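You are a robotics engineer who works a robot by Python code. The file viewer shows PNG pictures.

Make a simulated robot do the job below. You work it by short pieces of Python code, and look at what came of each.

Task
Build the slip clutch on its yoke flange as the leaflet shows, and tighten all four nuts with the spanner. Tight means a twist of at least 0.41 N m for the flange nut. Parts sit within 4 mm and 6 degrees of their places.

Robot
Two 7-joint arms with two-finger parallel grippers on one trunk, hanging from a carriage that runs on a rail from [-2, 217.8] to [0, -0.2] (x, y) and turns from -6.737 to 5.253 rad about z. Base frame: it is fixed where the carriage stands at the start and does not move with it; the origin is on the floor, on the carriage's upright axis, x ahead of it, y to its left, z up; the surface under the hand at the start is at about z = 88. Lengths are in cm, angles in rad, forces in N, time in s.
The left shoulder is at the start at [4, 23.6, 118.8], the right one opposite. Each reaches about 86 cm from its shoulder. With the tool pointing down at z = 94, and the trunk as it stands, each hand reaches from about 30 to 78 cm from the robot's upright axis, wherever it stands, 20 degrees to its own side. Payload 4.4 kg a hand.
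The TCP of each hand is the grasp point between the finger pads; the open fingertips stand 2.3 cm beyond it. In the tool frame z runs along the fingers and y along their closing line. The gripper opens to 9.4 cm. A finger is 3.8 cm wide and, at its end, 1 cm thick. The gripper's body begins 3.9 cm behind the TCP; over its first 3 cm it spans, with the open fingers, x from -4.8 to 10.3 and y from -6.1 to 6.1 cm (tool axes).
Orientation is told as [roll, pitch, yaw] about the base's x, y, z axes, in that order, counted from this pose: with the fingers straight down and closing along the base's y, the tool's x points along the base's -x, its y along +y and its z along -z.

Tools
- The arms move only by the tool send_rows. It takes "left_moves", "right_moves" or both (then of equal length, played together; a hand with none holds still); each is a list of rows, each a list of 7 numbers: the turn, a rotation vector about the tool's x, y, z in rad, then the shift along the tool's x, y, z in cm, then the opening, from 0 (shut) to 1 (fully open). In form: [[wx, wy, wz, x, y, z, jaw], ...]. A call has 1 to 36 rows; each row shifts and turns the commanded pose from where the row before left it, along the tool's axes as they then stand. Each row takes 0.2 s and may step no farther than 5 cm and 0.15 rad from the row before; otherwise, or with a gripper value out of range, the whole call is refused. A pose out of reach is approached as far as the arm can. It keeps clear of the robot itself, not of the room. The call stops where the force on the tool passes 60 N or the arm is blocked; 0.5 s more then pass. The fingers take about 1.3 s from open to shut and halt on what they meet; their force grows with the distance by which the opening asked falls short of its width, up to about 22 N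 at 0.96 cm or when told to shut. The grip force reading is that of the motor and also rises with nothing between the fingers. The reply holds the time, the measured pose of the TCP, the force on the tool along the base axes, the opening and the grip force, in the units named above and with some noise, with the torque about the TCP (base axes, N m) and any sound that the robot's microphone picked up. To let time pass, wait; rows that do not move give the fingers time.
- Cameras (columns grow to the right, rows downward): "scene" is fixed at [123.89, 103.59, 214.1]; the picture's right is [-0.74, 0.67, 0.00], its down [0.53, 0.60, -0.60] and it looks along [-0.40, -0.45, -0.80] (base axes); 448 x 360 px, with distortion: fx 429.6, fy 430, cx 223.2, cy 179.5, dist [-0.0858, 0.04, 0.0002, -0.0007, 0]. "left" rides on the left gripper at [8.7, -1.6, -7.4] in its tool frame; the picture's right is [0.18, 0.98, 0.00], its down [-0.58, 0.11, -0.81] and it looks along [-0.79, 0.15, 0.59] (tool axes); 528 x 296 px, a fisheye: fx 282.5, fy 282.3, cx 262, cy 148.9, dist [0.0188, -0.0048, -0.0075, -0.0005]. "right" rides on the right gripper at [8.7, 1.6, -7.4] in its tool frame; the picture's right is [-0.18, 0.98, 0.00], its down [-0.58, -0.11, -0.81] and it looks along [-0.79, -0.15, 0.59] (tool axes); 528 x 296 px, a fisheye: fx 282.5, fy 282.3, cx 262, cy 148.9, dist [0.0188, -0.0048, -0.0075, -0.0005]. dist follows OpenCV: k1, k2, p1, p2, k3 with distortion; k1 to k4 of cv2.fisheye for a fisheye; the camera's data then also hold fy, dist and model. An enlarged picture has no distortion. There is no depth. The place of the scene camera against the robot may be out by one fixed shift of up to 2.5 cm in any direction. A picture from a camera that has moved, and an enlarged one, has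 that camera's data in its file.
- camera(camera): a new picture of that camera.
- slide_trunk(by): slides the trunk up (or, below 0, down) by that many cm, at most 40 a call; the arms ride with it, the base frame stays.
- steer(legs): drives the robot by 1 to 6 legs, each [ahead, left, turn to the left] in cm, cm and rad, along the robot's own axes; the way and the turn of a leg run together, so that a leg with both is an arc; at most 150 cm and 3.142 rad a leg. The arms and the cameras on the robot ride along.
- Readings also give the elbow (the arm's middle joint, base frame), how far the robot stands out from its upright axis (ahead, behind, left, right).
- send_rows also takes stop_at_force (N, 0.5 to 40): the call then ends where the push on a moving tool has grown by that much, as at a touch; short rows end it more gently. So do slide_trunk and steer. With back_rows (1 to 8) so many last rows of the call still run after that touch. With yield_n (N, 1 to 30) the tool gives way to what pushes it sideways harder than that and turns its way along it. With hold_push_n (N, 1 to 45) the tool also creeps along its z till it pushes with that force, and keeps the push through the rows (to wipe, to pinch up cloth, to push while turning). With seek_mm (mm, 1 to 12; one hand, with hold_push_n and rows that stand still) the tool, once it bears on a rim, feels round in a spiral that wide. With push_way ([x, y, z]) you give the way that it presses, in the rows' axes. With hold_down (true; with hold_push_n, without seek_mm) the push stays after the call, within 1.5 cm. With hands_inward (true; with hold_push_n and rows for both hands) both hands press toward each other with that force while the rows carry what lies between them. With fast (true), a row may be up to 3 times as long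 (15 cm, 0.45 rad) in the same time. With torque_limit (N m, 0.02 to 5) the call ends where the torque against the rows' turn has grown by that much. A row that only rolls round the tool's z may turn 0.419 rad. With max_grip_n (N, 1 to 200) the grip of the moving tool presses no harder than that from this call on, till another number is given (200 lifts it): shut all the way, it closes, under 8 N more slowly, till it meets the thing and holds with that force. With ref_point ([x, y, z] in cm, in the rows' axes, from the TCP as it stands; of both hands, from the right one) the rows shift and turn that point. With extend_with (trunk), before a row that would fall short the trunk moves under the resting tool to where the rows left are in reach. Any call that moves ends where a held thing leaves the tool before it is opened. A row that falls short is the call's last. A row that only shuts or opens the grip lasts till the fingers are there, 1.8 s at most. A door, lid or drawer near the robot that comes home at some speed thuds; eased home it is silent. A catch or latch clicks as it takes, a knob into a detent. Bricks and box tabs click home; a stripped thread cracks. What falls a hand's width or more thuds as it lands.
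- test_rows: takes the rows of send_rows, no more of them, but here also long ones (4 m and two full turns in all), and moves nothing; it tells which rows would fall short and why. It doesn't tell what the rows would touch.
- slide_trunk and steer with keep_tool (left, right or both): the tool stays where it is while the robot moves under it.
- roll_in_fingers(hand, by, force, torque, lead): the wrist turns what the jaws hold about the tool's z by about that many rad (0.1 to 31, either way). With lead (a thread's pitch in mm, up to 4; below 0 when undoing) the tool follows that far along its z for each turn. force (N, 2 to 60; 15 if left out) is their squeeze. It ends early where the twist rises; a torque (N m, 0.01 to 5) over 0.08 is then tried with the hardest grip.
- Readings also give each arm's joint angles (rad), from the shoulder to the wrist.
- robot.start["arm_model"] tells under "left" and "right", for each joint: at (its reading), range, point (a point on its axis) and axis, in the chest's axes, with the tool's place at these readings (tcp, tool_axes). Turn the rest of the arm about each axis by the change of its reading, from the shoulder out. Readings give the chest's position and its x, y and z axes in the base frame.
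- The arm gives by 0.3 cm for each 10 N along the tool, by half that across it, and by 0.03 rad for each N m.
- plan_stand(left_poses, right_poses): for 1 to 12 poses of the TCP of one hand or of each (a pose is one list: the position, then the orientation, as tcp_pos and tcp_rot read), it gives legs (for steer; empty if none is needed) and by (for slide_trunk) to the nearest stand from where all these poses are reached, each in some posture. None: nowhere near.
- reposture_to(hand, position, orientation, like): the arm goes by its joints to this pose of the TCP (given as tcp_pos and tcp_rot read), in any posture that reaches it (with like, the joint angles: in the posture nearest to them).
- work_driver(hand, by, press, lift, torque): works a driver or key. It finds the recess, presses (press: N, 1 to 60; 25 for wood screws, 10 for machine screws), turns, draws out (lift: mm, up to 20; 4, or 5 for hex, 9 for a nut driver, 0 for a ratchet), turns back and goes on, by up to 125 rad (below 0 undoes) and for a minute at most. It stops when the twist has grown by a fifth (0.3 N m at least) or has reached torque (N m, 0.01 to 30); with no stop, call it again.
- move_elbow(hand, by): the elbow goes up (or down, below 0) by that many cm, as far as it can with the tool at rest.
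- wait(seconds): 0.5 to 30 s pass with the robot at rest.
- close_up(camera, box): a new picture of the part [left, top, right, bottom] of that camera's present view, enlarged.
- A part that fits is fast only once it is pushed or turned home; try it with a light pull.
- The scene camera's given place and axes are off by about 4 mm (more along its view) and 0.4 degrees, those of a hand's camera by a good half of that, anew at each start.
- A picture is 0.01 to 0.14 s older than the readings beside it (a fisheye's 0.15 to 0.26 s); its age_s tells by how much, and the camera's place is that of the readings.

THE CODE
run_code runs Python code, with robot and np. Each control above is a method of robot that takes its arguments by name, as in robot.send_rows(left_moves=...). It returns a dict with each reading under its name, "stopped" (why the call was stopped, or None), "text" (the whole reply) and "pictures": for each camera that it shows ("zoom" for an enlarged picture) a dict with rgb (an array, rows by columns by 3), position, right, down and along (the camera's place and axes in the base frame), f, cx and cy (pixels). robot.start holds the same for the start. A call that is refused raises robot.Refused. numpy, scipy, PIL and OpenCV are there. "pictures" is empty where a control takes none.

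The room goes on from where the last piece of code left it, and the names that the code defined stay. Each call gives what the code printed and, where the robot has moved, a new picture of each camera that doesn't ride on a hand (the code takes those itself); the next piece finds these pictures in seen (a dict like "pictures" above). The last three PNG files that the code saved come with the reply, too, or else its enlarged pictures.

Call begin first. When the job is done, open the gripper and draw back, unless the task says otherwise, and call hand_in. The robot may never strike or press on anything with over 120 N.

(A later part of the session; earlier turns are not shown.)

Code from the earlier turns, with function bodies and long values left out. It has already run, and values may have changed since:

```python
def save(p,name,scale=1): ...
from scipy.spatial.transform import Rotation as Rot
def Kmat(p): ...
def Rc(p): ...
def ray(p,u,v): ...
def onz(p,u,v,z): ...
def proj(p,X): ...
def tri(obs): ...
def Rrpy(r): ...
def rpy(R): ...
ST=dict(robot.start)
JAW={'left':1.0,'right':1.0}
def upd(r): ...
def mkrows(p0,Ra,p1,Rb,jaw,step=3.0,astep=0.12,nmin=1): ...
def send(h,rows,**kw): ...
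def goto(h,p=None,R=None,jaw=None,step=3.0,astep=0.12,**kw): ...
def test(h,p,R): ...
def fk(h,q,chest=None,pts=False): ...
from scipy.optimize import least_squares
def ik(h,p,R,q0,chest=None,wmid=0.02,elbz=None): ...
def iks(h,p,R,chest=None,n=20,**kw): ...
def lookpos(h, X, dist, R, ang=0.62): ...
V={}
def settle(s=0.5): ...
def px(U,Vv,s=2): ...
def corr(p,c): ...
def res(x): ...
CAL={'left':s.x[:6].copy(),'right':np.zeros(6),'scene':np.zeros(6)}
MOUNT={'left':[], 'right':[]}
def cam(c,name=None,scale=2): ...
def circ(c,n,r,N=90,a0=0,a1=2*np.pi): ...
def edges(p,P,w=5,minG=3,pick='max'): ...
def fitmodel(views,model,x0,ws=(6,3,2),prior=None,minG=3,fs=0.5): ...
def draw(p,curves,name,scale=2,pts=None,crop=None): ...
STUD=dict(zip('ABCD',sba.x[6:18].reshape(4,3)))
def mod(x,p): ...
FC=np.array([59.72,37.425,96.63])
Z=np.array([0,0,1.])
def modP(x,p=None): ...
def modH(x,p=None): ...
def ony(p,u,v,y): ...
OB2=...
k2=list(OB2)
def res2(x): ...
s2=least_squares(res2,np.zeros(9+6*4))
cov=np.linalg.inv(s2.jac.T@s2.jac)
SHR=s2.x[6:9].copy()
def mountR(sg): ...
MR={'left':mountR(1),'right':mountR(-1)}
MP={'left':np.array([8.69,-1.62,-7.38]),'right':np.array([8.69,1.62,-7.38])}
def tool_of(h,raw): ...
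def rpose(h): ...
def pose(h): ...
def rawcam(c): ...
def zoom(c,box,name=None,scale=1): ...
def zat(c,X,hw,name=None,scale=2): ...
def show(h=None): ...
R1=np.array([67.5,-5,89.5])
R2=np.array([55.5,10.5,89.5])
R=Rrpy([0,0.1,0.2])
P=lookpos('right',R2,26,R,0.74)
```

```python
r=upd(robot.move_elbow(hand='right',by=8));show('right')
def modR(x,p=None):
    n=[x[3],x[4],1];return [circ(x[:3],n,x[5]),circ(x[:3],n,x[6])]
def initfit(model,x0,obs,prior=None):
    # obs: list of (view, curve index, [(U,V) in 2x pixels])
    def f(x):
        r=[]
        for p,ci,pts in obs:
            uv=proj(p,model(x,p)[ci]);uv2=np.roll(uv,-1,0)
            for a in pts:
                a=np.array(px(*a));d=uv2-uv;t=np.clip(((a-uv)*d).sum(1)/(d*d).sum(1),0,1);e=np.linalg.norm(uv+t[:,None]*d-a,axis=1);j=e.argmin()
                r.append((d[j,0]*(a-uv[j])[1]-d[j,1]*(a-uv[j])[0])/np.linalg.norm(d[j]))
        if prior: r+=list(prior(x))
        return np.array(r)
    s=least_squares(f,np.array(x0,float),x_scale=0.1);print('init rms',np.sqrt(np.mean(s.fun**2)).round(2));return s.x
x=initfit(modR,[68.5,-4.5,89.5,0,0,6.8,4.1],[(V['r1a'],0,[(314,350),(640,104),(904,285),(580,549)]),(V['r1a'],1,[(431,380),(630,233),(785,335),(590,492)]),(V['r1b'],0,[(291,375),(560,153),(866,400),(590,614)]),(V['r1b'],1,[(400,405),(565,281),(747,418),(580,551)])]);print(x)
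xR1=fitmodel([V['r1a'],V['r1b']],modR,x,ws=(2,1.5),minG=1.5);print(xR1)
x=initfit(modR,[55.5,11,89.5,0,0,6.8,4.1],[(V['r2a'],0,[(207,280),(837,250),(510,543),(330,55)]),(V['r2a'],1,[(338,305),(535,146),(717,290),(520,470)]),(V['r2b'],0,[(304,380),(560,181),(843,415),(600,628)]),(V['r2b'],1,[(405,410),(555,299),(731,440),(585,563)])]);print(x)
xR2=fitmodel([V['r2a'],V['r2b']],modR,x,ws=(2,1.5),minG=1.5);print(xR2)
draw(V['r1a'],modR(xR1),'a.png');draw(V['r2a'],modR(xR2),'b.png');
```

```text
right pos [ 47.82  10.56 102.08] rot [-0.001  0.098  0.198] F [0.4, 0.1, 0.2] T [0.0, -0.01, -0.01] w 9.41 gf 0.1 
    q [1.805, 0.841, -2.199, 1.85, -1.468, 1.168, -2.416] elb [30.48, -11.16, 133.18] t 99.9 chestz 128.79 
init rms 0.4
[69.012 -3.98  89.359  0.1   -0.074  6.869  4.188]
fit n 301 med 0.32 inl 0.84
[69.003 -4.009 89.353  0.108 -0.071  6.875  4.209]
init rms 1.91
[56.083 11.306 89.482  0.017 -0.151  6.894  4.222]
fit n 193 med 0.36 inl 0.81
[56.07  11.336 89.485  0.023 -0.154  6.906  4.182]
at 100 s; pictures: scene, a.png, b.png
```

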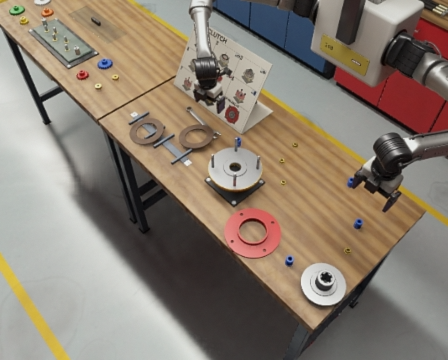

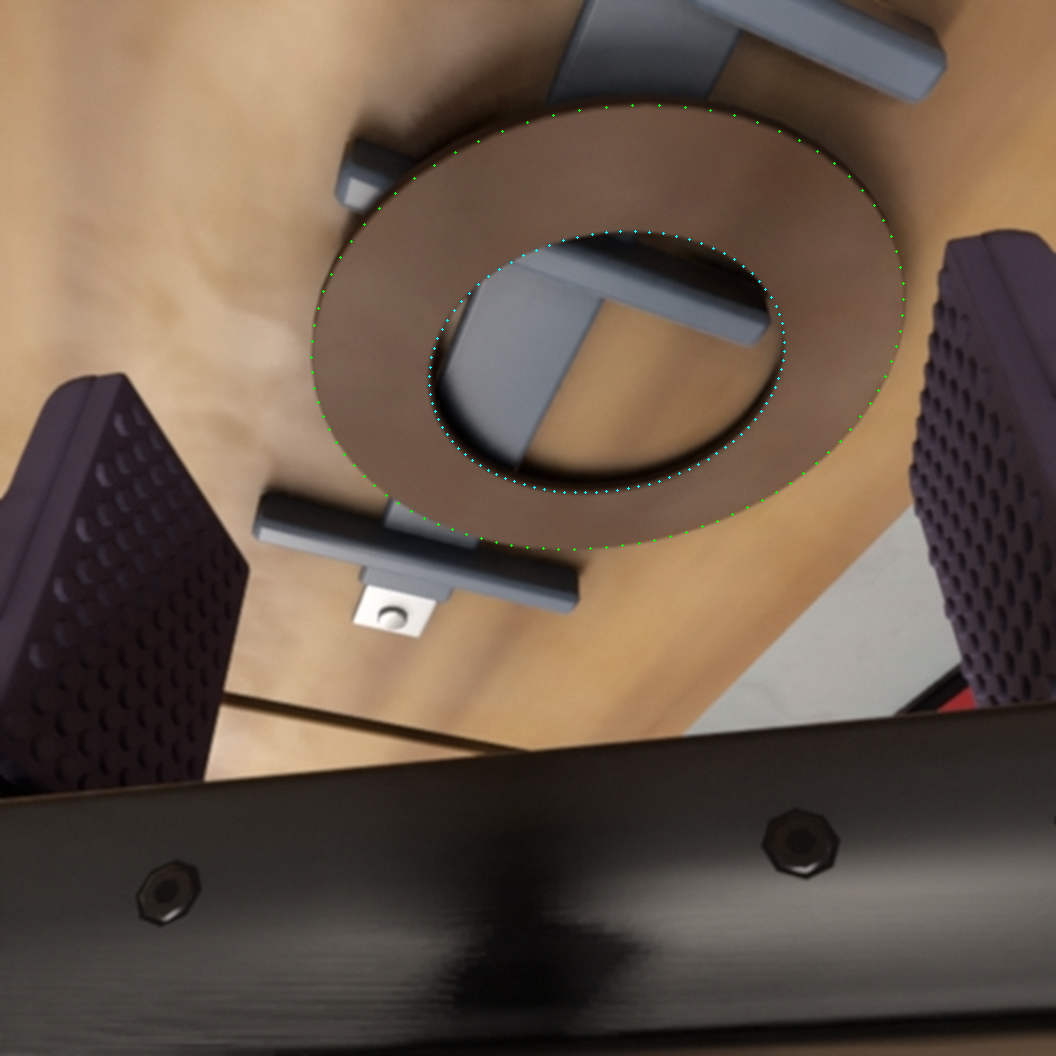

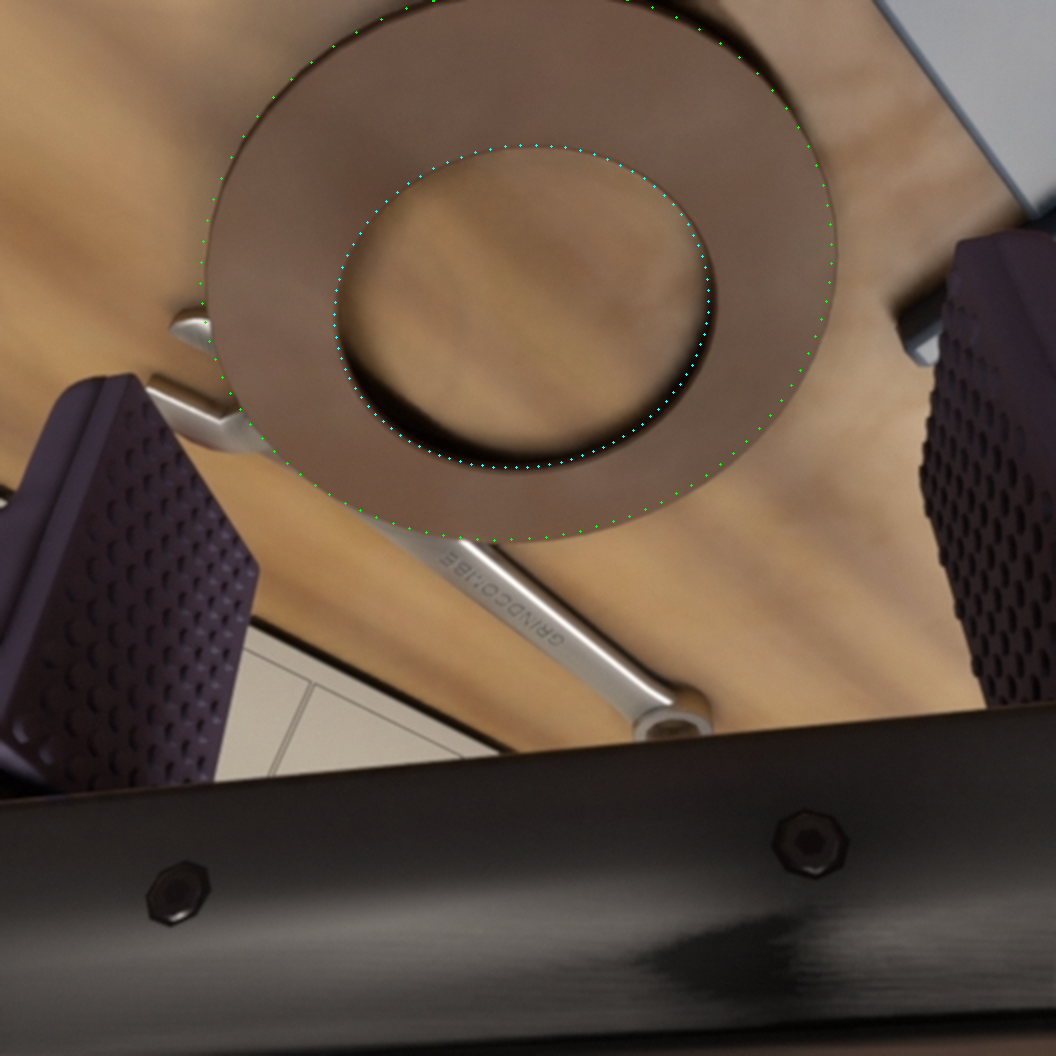

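```python
def go(h,p=None,R=None,jaw=None,check=True,**kw):
    p0,Ra=pose(h)
    if p is None:p=p0
    if R is None:R=Ra
    if np.shape(R)==(3,):R=Rrpy(R)
    if check:
        rows=mkrows(p0,Ra,p,R,JAW[h],5,0.15)
        t=robot.test_rows(**{h+'_moves':rows})['text']
        if 'every row' not in t: raise RuntimeError(t)
    return goto(h,p,R,jaw,**kw)
go('right',[54,14,118],[0,0,-0.5]);go('right',[55,33,118],[0,0,-1.57],jaw=0.33);show('right')
R=Rrpy([0,-0.85,-1.57]);P=lookpos('left',[55,33,119],26,R,0.70);print(P,test('left',P,R))
go('left',P,R);settle();show('left')
V['fing']=zat('left',[55,33,120],75,'a.png');cam('left','b.png');
```

```text
right pos [ 55.16  32.86 117.91] rot [ 0.001 -0.002 -1.577] F [-0.3, -0.6, 0.6] T [0.0, 0.01, 0.02] w 3.16 gf 0.1 
    q [2.0, 0.3, -2.056, 1.538, -1.131, 1.265, -0.497] elb [37.61, 6.91, 142.81] t 103.8 chestz 128.83 
[ 53.559  47.51  121.4  ] every row is in reach
left pos [ 53.91  47.51 121.76] rot [ 0.    -0.848 -1.566] F [-0.7, -0.2, 0.5] T [0.04, -0.01, 0.01] w 9.38 gf 0.0 
    q [1.597, 0.744, -1.52, 1.731, 2.131, -0.948, -0.738] elb [33.63, 85.36, 130.27] t 107.7 chestz 129.2
at 108 s; pictures: scene, a.png, b.png
```

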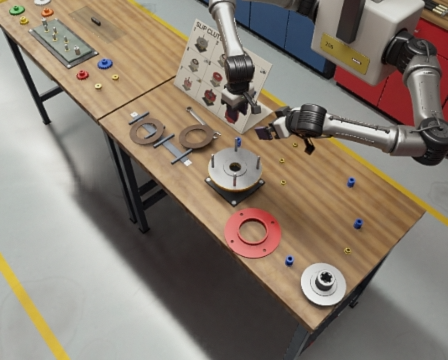

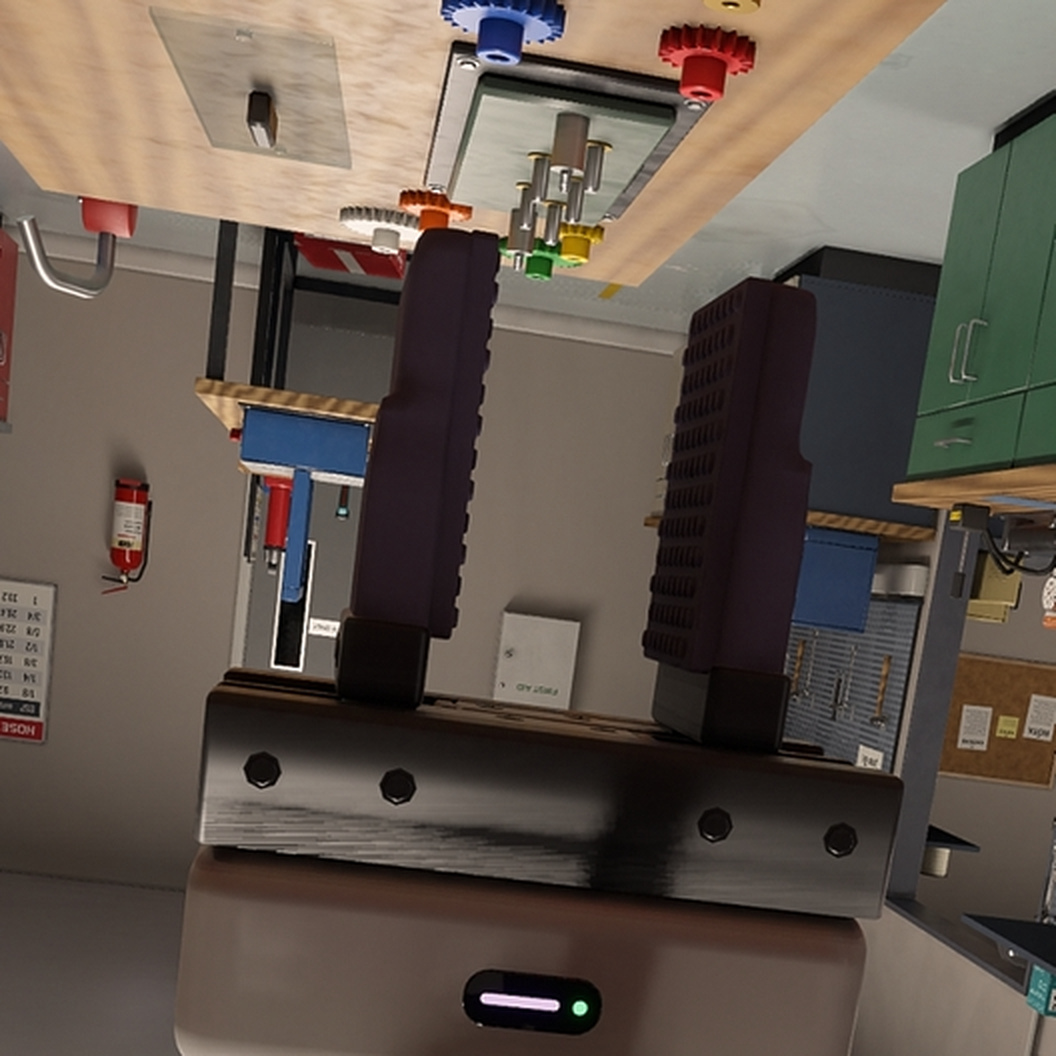

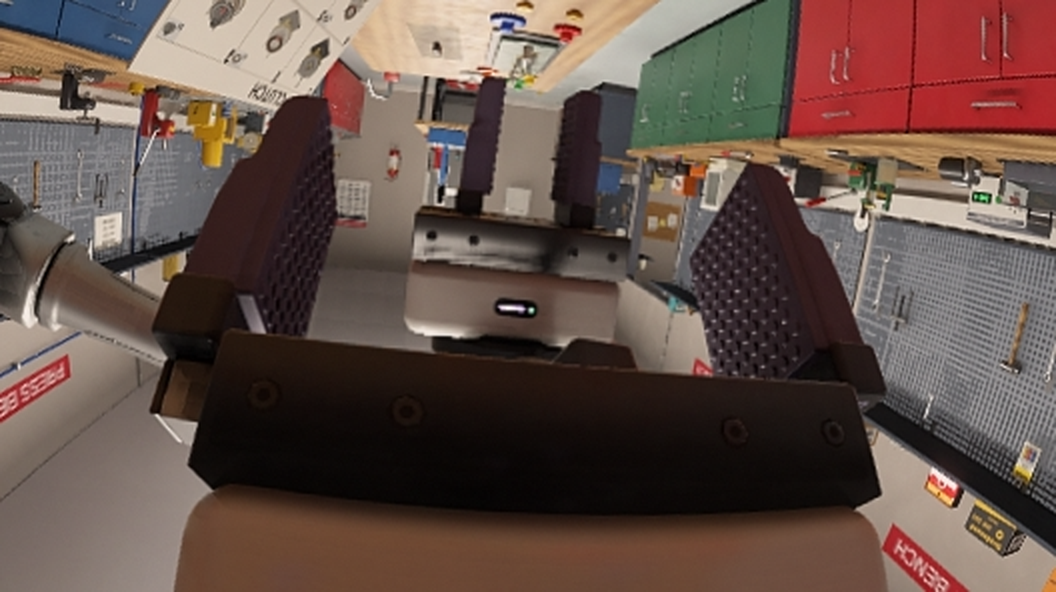

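```python
tp,tR=pose('right');tp=tp-SHR
def intool(p,U,Vv,x,tp,tR):
    o,d=ray(p,*px(U,Vv));o=tR.T@(o-tp);d=tR.T@d;return o+d*(x-o[0])/d[0]
for nm,uv in dict(tipin=(752,279),tipback0=(800,289),tipback=(816,300),step0=(800,455),step1=(812,467),root=(786,674),padroot=(698,670),car=(782,750),L_tipin=(497,235),L_back=(418,238),L_step0=(389,395),L_step1=(380,405),L_root=(350,612),L_padroot=(448,636)).items(): print(nm,intool(V['fing'],*uv,1.9,tp,tR))
for nm,uv in dict(b1=(207,690),b2=(903,778),b3=(880,918)).items(): print(nm,intool(V['fing'],*uv,3.0,tp,tR))
go('left',[53,66,122]);go('left',[50,78,120],[0,0,-0.5]);show('left')
```

```text
tipin [1.9   1.72  1.807]
tipback0 [1.9   2.366 1.785]
tipback [1.9   2.599 1.685]
step0 [ 1.9    2.713 -0.251]
step1 [ 1.9    2.899 -0.378]
root [ 1.9    2.999 -3.093]
padroot [ 1.9    1.787 -3.196]
car [ 1.9    3.114 -4.114]
L_tipin [ 1.9   -1.602  1.814]
L_back [ 1.9   -2.578  1.623]
L_step0 [ 1.9   -2.719 -0.295]
L_step1 [ 1.9   -2.817 -0.433]
L_root [ 1.9   -2.907 -3.053]
L_padroot [ 1.9   -1.603 -3.191]
b1 [ 3.    -4.573 -4.199]
b2 [ 3.     4.502 -4.196]
b3 [ 3.     4.527 -6.09 ]
left pos [ 49.88  78.21 120.22] rot [-0.004 -0.001 -0.5  ] F [-0.5, -0.3, 0.0] T [-0.01, 0.02, -0.01] w 9.38 gf 0.2 
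    q [1.784, 1.134, -1.639, 1.761, 1.686, -1.674, 0.127] elb [21.82, 94.65, 132.71] t 112.3 chestz 128.95
at 112 s; pictures: scene
```

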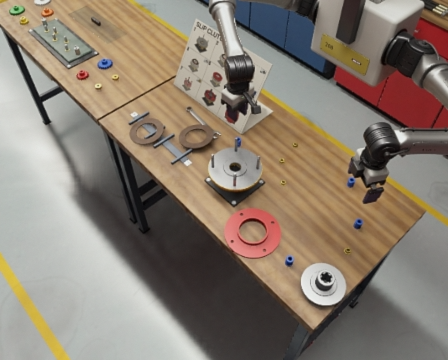

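```python
def intoolY(p,U,Vv,y,tcp=None):
    tp,tR=tcp or p['tcp'];o,d=ray(p,*px(U,Vv));o=tR.T@(o-tp);d=tR.T@d;return o+d*(y-o[1])/d[1]
p=V['r1a'];print('right: -y finger near, far',intoolY(p,124,374,-4.7),intoolY(p,250,568,-4.7),' +y near',intoolY(p,948,241,4.7))
p=V['h1'];print('left: +y finger near, far',intoolY(p,950,381,4.7,tool_of('left',corr(p,-CAL['left']))),intoolY(p,827,573,4.7,tool_of('left',corr(p,-CAL['left']))))
tp,tR=pose('right')
V['t']=zat('right',tp+tR@np.array([0,0,1.5]),70,'a.png')
```

```text
right: -y finger near, far [ 1.78  -4.7    2.053] [-1.861 -4.7    2.077]  +y near [1.799 4.7   2.107]
left: +y finger near, far [1.75  4.7   2.275] [-1.798  4.7    2.182]
at 112 s; pictures: a.png
```

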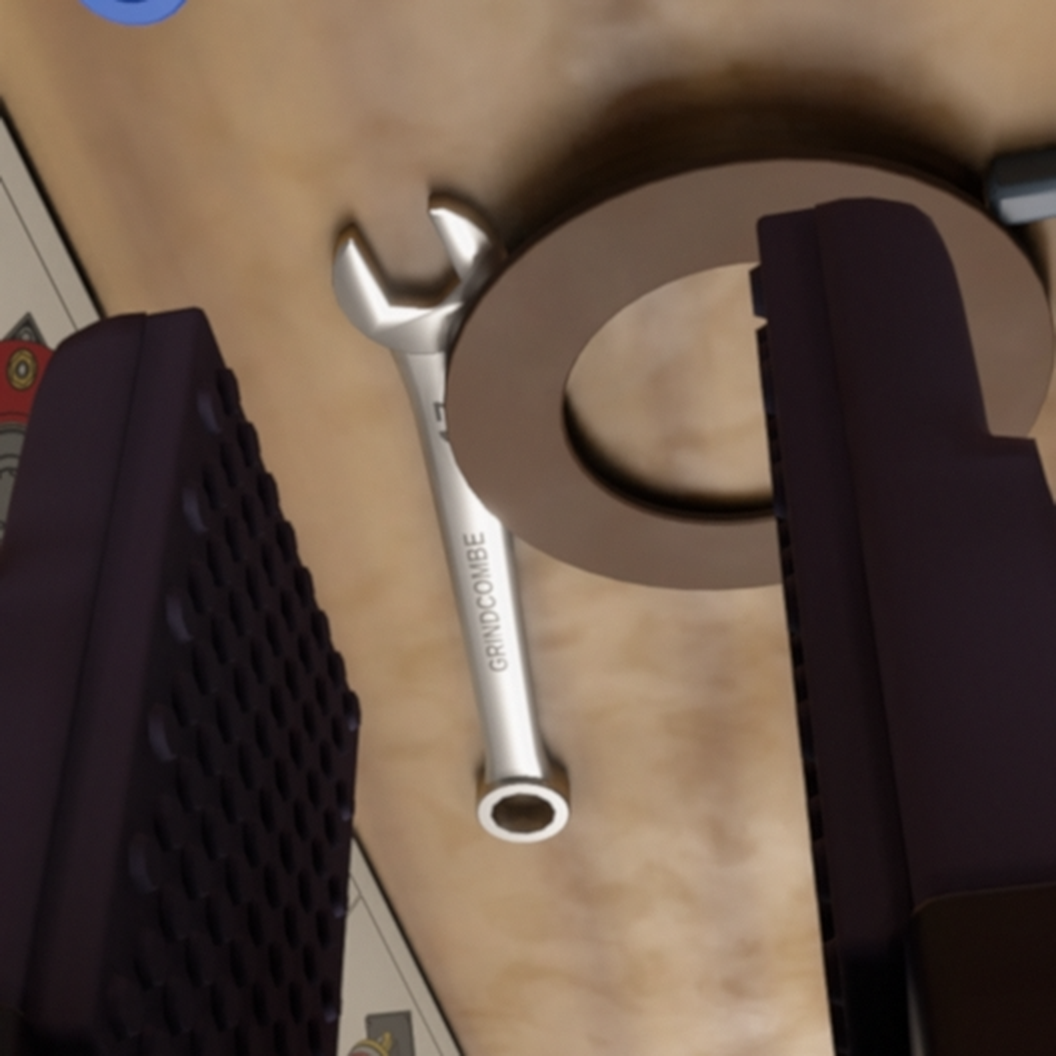

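```python
def unit(v): v=np.array(v,float);return v/np.linalg.norm(v)
def frame(zdir,ydir):
    z=unit(zdir);y=np.array(ydir,float);y=unit(y-z*(y@z));return np.stack([np.cross(y,z),y,z],1)
def fine(h,p,R,tol=0.04,n=3,**kw):
    if np.shape(R)==(3,):R=Rrpy(R)
    for i in range(n):
        p0,Ra=pose(h);e=np.linalg.norm(p0-p);a=np.linalg.norm(Rot.from_matrix(Ra.T@R).as_rotvec())
        if e<tol and a<0.004: break
        goto(h,p,R,**kw)
    p0,Ra=pose(h);print('fine err',p0-p,Rot.from_matrix(Ra@R.T).as_rotvec(),i)
n=unit([xR2[3],xR2[4],1]);Rg=frame(-n,[0,1,0]);Pg=xR2[:3]+5.32*Rg[:,1]+n*(2.2-0.6)
print(Pg,rpy(Rg))
go('right',[56,18,112],Rg,jaw=0.55);show('right')
go('right',Pg+3.5*n,Rg);fine('right',Pg+3.5*n,Rg);settle();show('right')
V['r2c']=zat('right',xR2[:3],140)
x=fitmodel([V['r2c']],modR,xR2,ws=(5,3,2),minG=1.5,prior=lambda x:[(x[5]-6.87)*100,(x[6]-4.2)*100]);print(x)
draw(V['r2c'],modR(x),'a.png');
```

```text
[56.125 16.351 91.875] [0.153 0.023 0.   ]
right pos [ 55.84  17.62 112.18] rot [0.159 0.022 0.004] F [-0.1, 0.0, 0.7] T [-0.01, 0.01, 0.0] w 5.17 gf 0.0 
    q [1.801, 0.716, -1.932, 1.63, -1.281, 1.25, -2.309] elb [33.39, -7.18, 134.39] t 115.4 chestz 128.73 
fine err [ 0.037  0.031 -0.101] [-0.    -0.004 -0.   ] 2
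right pos [56.27 15.83 95.25] rot [0.152 0.019 0.   ] F [0.4, 0.1, -0.4] T [0.0, -0.01, 0.0] w 5.17 gf 0.1 
    q [1.527, 0.667, -2.023, 1.485, -1.426, 0.995, -2.384] elb [34.63, -5.9, 126.24] t 119.1 chestz 129.0 
fit n 126 med 0.27 inl 0.84
[56.251 11.334 89.553  0.02  -0.143  6.87   4.237]
at 119 s; pictures: scene, a.png
```

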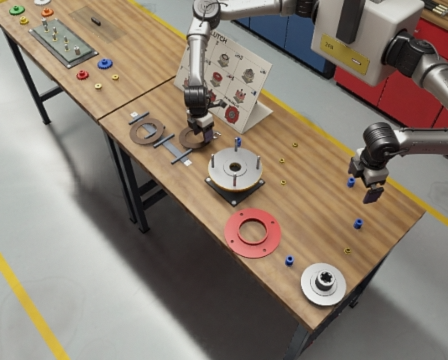

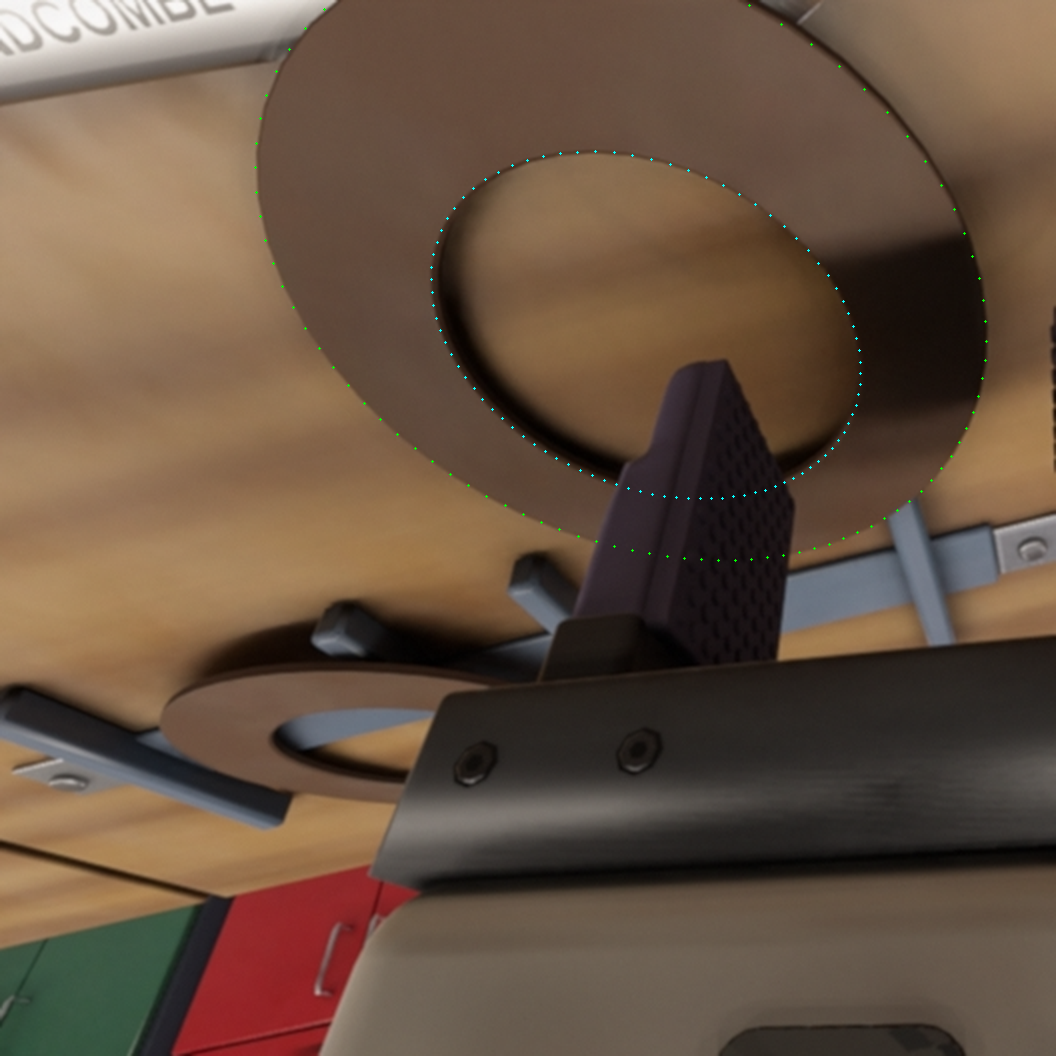

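```python
xr=x.copy()
import io,contextlib
def quiet(f,*a,**k):
    with contextlib.redirect_stdout(io.StringIO()): return f(*a,**k)
p_prev=pose('right')[0];r_prev=rpose('right')[0];cum=np.zeros(3);p00=p_prev.copy();r00=r_prev.copy();R00=pose('right')[1]
for d in ([0,0,0],[0.1,0,0],[0.1,0,0],[0,0.1,0],[0,0.1,0],[0,0,-0.1],[0,0,-0.1],[-0.2,-0.2,0.2],[0,0,-1],[0,0,1]):
    send('right',[[0,0,0,*d,JAW['right']]]);settle();cum+=d
    v=zat('right',xR2[:3],140)
    y=quiet(fitmodel,[v],modR,xr,ws=(4,2),minG=1.5,prior=lambda x:[(x[5]-6.87)*300,(x[6]-4.23)*300,(x[3]-xr[3])*3000,(x[4]-xr[4])*3000])
    print(cum,'cam',R00.T@(pose('right')[0]-p00),'tcp',R00.T@(rpose('right')[0]-r00),'ring drift',R00.T@(y[:3]-xr[:3]),ST['chest position'])
```

```text
[0. 0. 0.] cam [-0.001 -0.    -0.001] tcp [ 0.    -0.008 -0.011] ring drift [0.007 0.014 0.007] [-0.22, 38.6, 129.0]
[0.1 0.  0. ] cam [ 0.246 -0.082  0.027] tcp [0.08  0.018 0.014] ring drift [ 0.099 -0.071  0.02 ] [-0.22, 38.6, 129.0]
[0.2 0.  0. ] cam [ 0.247 -0.083  0.028] tcp [0.08  0.008 0.013] ring drift [ 0.101 -0.063  0.022] [-0.22, 38.6, 129.0]
[0.2 0.1 0. ] cam [0.126 0.166 0.064] tcp [0.169 0.032 0.059] ring drift [-0.01   0.053  0.042] [-0.22, 38.6, 129.0]
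[0.2 0.2 0. ] cam [0.346 0.256 0.103] tcp [0.21  0.309 0.031] ring drift [0.13  0.067 0.062] [-0.22, 38.6, 129.0]
[ 0.2  0.2 -0.1] cam [ 0.244  0.292 -0.009] tcp [0.13  0.089 0.016] ring drift [0.116 0.159 0.069] [-0.22, 38.6, 129.0]
[ 0.2  0.2 -0.2] cam [0.244 0.291 0.001] tcp [0.13  0.089 0.016] ring drift [0.108 0.15  0.076] [-0.22, 38.6, 129.0]
[0. 0. 0.] cam [0.044 0.064 0.201] tcp [-0.042 -0.01   0.129] ring drift [0.081 0.115 0.097] [-0.22, 38.6, 129.0]
[ 0.  0. -1.] cam [ 0.094 -0.017 -0.801] tcp [ 0.016 -0.053 -0.838] ring drift [0.133 0.037 0.129] [-0.22, 38.61, 129.0]
[0. 0. 0.] cam [-0.018 -0.014  0.103] tcp [-0.001  0.088  0.084] ring drift [ 0.053 -0.054  0.078] [-0.22, 38.6, 129.0]
at 129 s; pictures: scene, 269_zoom.png, 274_zoom.png, 279_zoom.png
```

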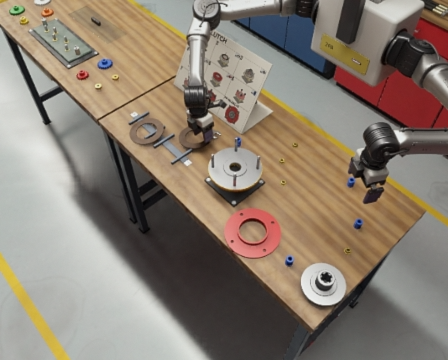

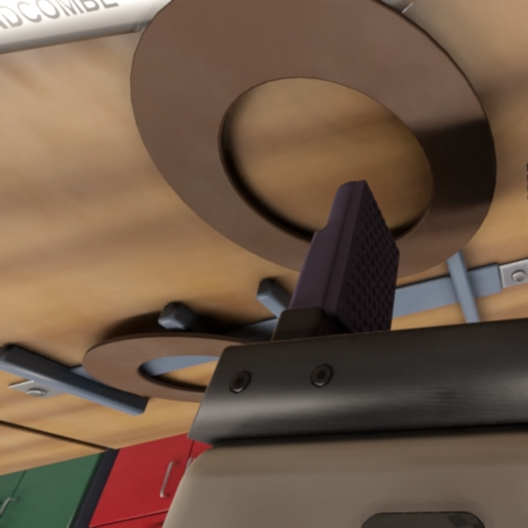

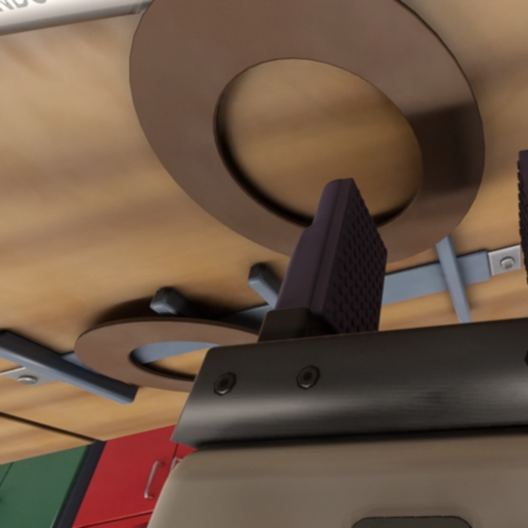

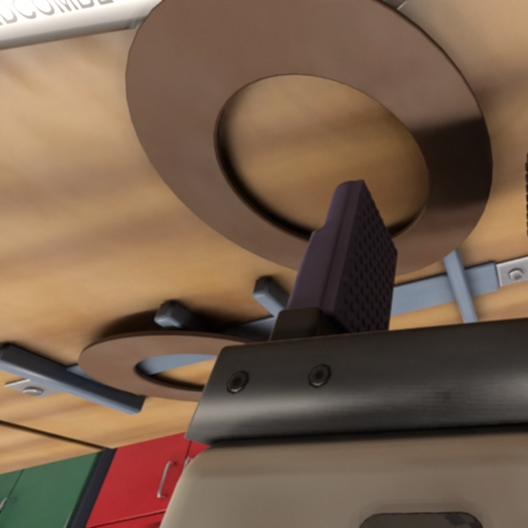

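```python
def meas(h):
    p1,Ra=tool_of(h,robot.camera(camera=h)['pictures'][h]);p2,Rb=rpose(h)
    return 0.55*p1+0.45*p2,Ra@Rot.from_rotvec(0.35*Rot.from_matrix(Ra.T@Rb).as_rotvec()).as_matrix()
CMD={}
def reset(h):
    p,R=meas(h);CMD[h]=dict(p=p,R=R,v=0.08**2)
def pose(h): return CMD[h]['p'].copy(),CMD[h]['R'].copy()
def absorb(h,dist=0.0):
    c=CMD[h];p,R=meas(h);c['v']+=0.01**2+(0.004*dist)**2
    if np.linalg.norm(p-c['p'])>0.45: print('  (pose off by',p-c['p'],')');c['v']+=0.3**2
    k=c['v']/(c['v']+0.08**2);c['p']=c['p']+k*(p-c['p']);c['R']=c['R']@Rot.from_rotvec(k*Rot.from_matrix(c['R'].T@R).as_rotvec()).as_matrix();c['v']*=1-k
def send(h,rows,free=True,**kw):
    r=None
    for i in range(0,len(rows),36):
        ch=rows[i:i+36];r=upd(robot.send_rows(**{h+'_moves':ch},**kw));JAW[h]=ch[-1][6]
        if r['stopped'] or any(k in kw for k in('hold_push_n','yield_n','ref_point')):
            if r['stopped']: print('STOPPED:',r['stopped'])
            reset(h)
            if r['stopped']: break
        else:
            c=CMD[h];d=0
            for w in ch:
                c['p']=c['p']+c['R']@np.array(w[3:6]);c['R']=c['R']@Rot.from_rotvec(w[:3]).as_matrix();d+=np.linalg.norm(w[3:6])+15*np.linalg.norm(w[:3])
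            if free and d>0.15: absorb(h,d)
    if 'sound' in r['text'].lower() or 'heard' in r['text'].lower(): print([l for l in r['text'].split('\n') if 'sound' in l.lower() or 'heard' in l.lower()])
    return r
def grip(h,jaw,n=1,**kw): return send(h,[[0,0,0,0,0,0,jaw]]*n,**kw)
def force(h,s=0.6):
    settle(s);return np.array(ST[h+'_wrist_force']),np.array(ST[h+'_torque'])
def show(h=None):
    for hh in ([h] if h else ['left','right']):
        p,R=meas(hh)
        print(hh,'pos',np.round(p,2),'cmd',np.round(CMD[hh]['p'],2),'rot',rpy(R),'F',ST[hh+'_wrist_force'],'T',ST[hh+'_torque'],'w',ST[hh+'_width'],'gf',ST[hh+'_gripper_force'],'\n    q',ST[hh+'_joint angles'],'elb',ST[hh+'_elbow'],'t',ST['time_s'],'chestz',ST['chest position'][2], '' if not ST['stopped'] else ST['stopped'])
reset('left');reset('right')
xr=np.array([56.3,11.36,89.58,0.02,-0.146])
n=unit([xr[3],xr[4],1]);Rg=frame(-n,[0,1,0]);Pg=xr[:3]+5.32*Rg[:,1]+n*(2.2-0.6)
goto('right',Pg+1.5*n,Rg);goto('right',Pg,Rg,step=0.5,stop_at_force=4);settle();show('right')
V['t']=zat('right',Pg-2*n,100,'a.png')
```

```text
right pos [56.28 16.3  91.85] cmd [56.31 16.37 91.9 ] rot [ 0.146  0.024 -0.   ] F [0.0, -0.8, -0.8] T [0.02, -0.04, 0.01] w 5.17 gf 0.0 
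    q [1.461, 0.632, -2.021, 1.429, -1.45, 0.963, -2.389] elb [35.3, -4.71, 124.08] t 131.0 chestz 129.0
at 131 s; pictures: scene, a.png
```

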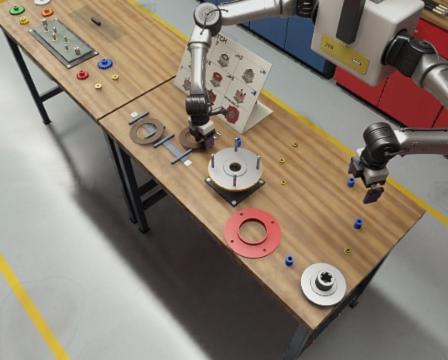

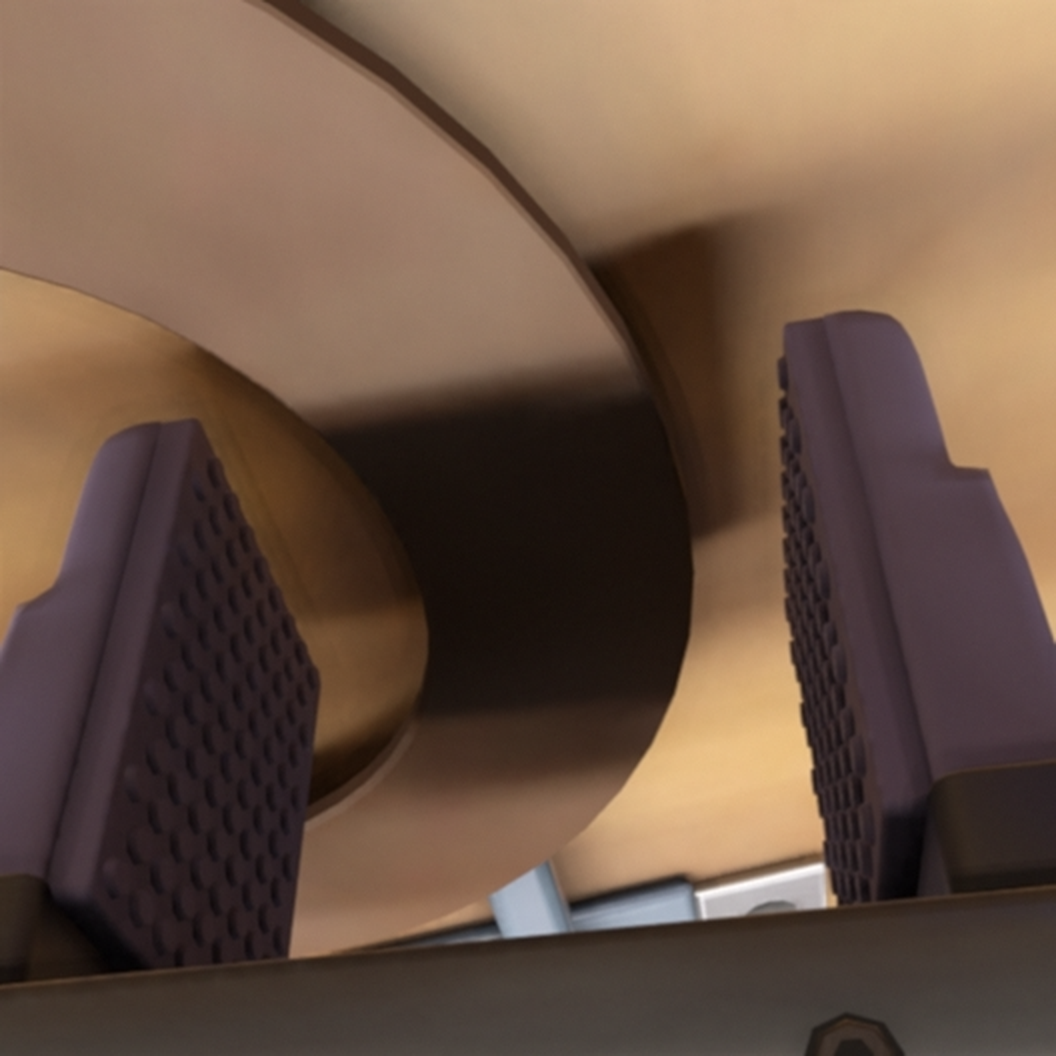

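```python
grip('right',0.40);r=grip('right',0.0);print(r['text'][-900:]);show('right')
V['t']=zat('right',Pg-2*n,100,'a.png')
```

```text
[-0.001, -0.002, -0.503]
left_wrist_force: [0.5, -0.8, -0.8]
left_mean force: [-0.32, -0.1, 0.06]
left_torque: [0.01, 0.0, -0.01]
left_width: 9.38
left_gripper_force: 0.1
left_joint angles: [1.782, 1.134, -1.641, 1.761, 1.684, -1.672, 0.126]
left_elbow: [22.0, 94.72, 132.89]
right_tcp_pos: [56.3, 16.28, 91.75]
right_tcp_rot: [0.147, 0.024, 0.002]
right_wrist_force: [0.4, 0.1, -0.3]
right_mean force: [0.19, -0.32, 0.22]
right_torque: [-0.01, 0.05, 0.0]
right_width: 3.0
right_gripper_force: 22.1
right_joint angles: [1.461, 0.632, -2.021, 1.429, -1.45, 0.963, -2.389]
right_elbow: [35.3, -4.71, 124.08]
right joints allow a turn about the tool's z of: [5.585, -0.524]
trunk travel left (down, up): [-42.5, 34.5]
robot x, y, heading: [-0.31, 38.6, 0.003]
stands out: [62.8, 9.4, 63.2, 51.5]
chest position: [-0.22, 38.6, 129.0]
chest axes: [[1.0, 0.0014, 0.0], [-0.0014, 1.0, 0.0], [0.0, 0.0, 1.0]]
right pos [56.29 16.31 91.84] cmd [56.31 16.37 91.9 ] rot [ 0.146  0.024 -0.   ] F [0.4, 0.1, -0.3] T [-0.01, 0.05, 0.0] w 3.0 gf 22.1 
    q [1.461, 0.632, -2.021, 1.429, -1.45, 0.963, -2.389] elb [35.3, -4.71, 124.08] t 132.1 chestz 129.0
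at 132 s; pictures: scene, a.png
```

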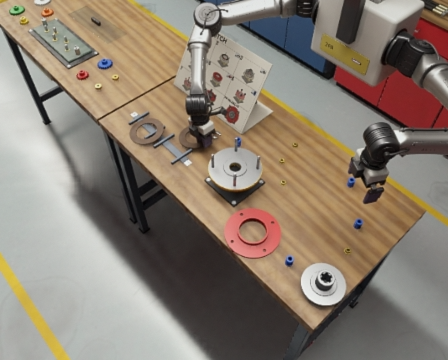

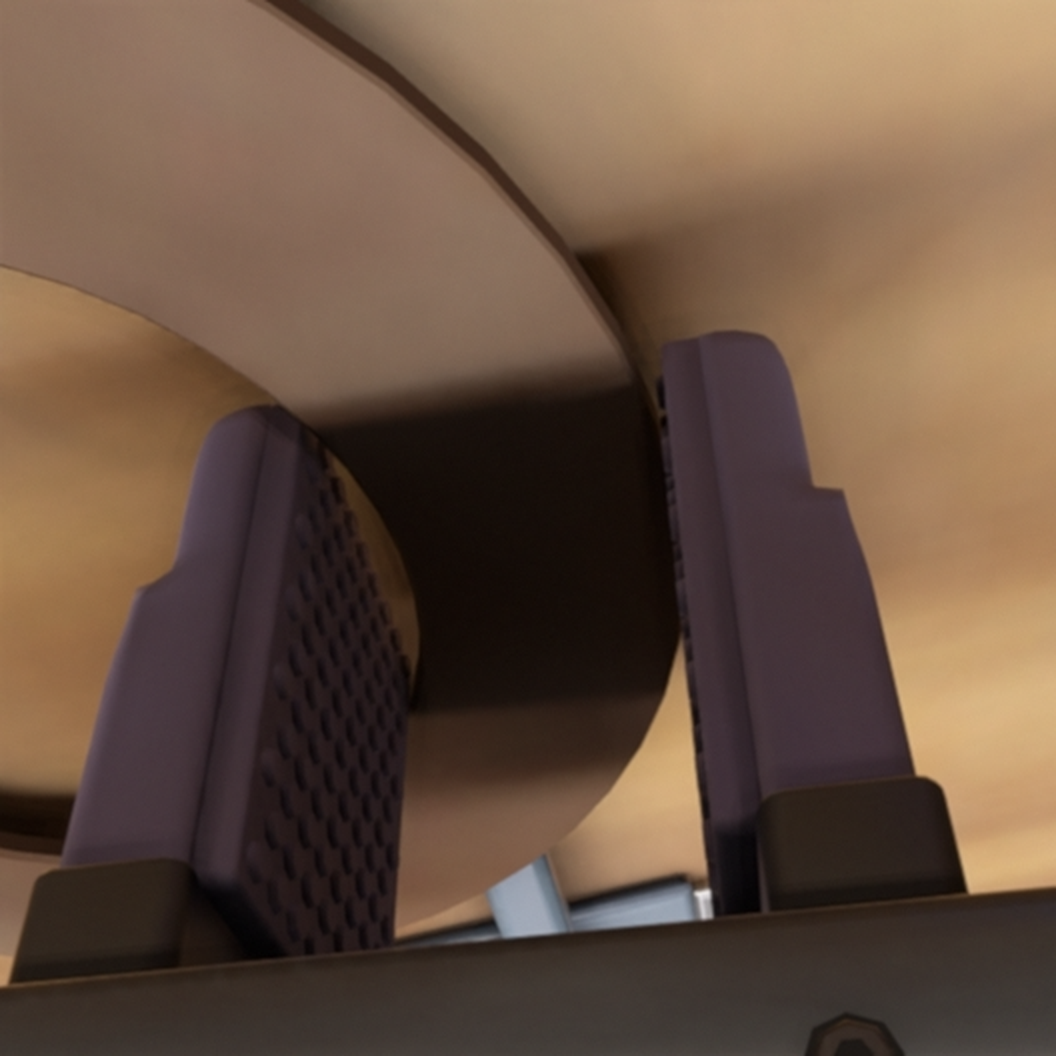

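```python
p,R=pose('right');goto('right',p+[0,0,2],step=0.4);goto('right',p+[0,0,8],[0,0,0],step=1.0,astep=0.03);settle(1.0);show('right');print(ST.get('right_mean force'))
def toolview(v):
    tp,tR=v['tcp'];q=dict(v);q['position']=tR.T@(v['position']-tp)
    for k in('right','down','along'):q[k]=tR.T@v[k]
    return q
tp,tR=pose('right');V['ih']=zat('right',tp+tR@np.array([0,-5.3,1.7]),145);tv=toolview(V['ih'])
xh=fitmodel([tv],modR,[0,-5.35,1.65,0,0,6.87,4.23],ws=(10,5,2),minG=1.5,prior=lambda x:[(x[5]-6.87)*300,(x[6]-4.22)*300]);print(xh)
draw(tv,modR(xh),'a.png');
```

```text
right pos [56.43 16.31 99.87] cmd [56.35 16.35 99.9 ] rot [ 0.004 -0.001 -0.004] F [0.3, -0.3, -0.9] T [0.03, 0.01, 0.01] w 2.97 gf 21.5 
    q [1.658, 0.632, -2.07, 1.559, -1.485, 1.122, -2.248] elb [35.5, -4.61, 130.05] t 137.1 chestz 128.66 
[-0.15, -0.17, -0.56]
fit n 136 med 0.54 inl 0.67
[ 0.016 -5.263  1.608 -0.015 -0.023  6.87   4.132]
at 137 s; pictures: scene, a.png
```

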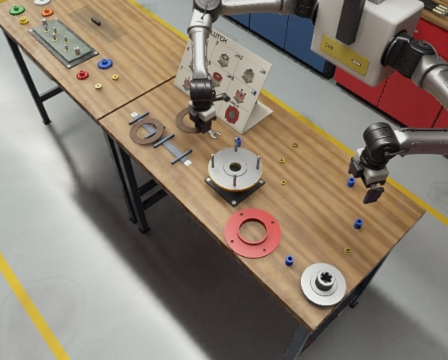

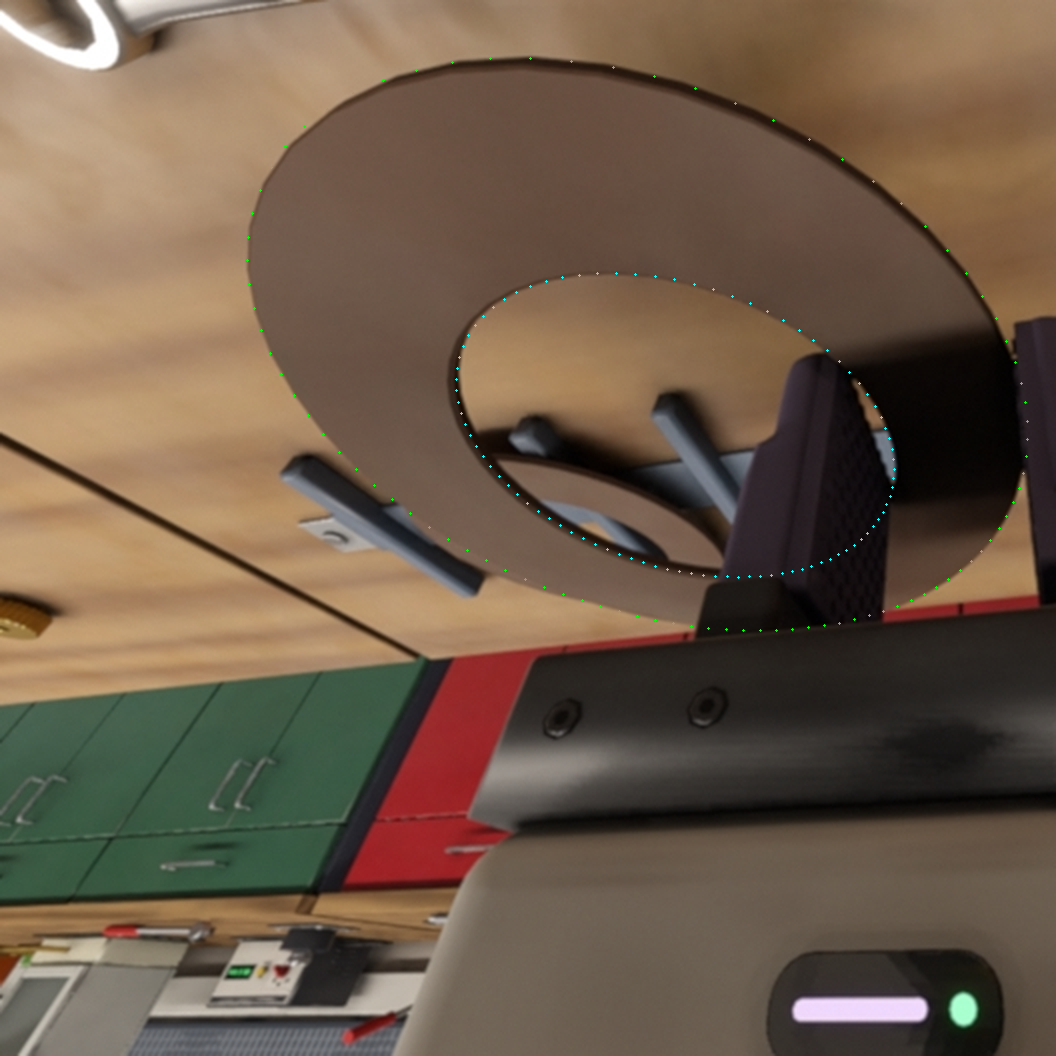

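```python
def sil(c,n,r,t,p,outer=True,N=120):
    # silhouette of a wall: top edge at c, bottom edge at c - t*n (n points to the seen side)
    n=unit(n);P=circ(c,n,r,N);rad=P-np.array(c);face=((p['position']-P)*rad).sum(1)>0
    if not outer: face=~face
    return P-np.outer(face*t,n)
def modRs(x,p,sg=1):
    n=sg*np.array([x[3],x[4],1]);return [sil(x[:3],n,x[5],x[7],p),sil(x[:3],n,x[6],x[7],p,False)]
xh=fitmodel([tv],lambda x,p:modRs(x,p,-1),[*xh[:5],6.85,4.2,0.3],ws=(5,3,2),minG=1.5,prior=lambda x:[(x[5]-6.87)*300]);print(xh)
FCr=FC+SHR
go('right',[56.4,17,109]);go('right',[FCr[0],FCr[1]+5.33,109],step=2);goto('right',[FCr[0],FCr[1]+5.33,106.5],step=1);settle();show('right')
V['t']=zat('right',FCr+[0,0,4],145)
def modF(x,p=None,dz=0):
    c=np.array([x[0],x[1],x[2]]);L=[circ(c+[0,0,0.285],Z,2.107),circ(c+[0,0,0.285],Z,3.954),circ(c,Z,9.233,180)]
    return L
draw(V['t'],modF(FCr),'a.png',pts=np.array(list(STUD.values()))+SHR);
```

```text
fit n 200 med 0.24 inl 0.96
[-0.027 -5.312  1.603 -0.006 -0.014  6.87   4.189  0.286]
right pos [ 59.58  42.7  106.46] cmd [ 59.51  42.7  106.49] rot [ 0.004 -0.003 -0.003] F [-0.3, 0.2, -0.3] T [0.06, -0.01, 0.01] w 2.97 gf 22.1 
    q [1.663, 0.026, -1.948, 1.124, -1.316, 1.276, -2.096] elb [41.31, 17.13, 131.29] t 143.0 chestz 128.89
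at 143 s; pictures: scene, a.png
```

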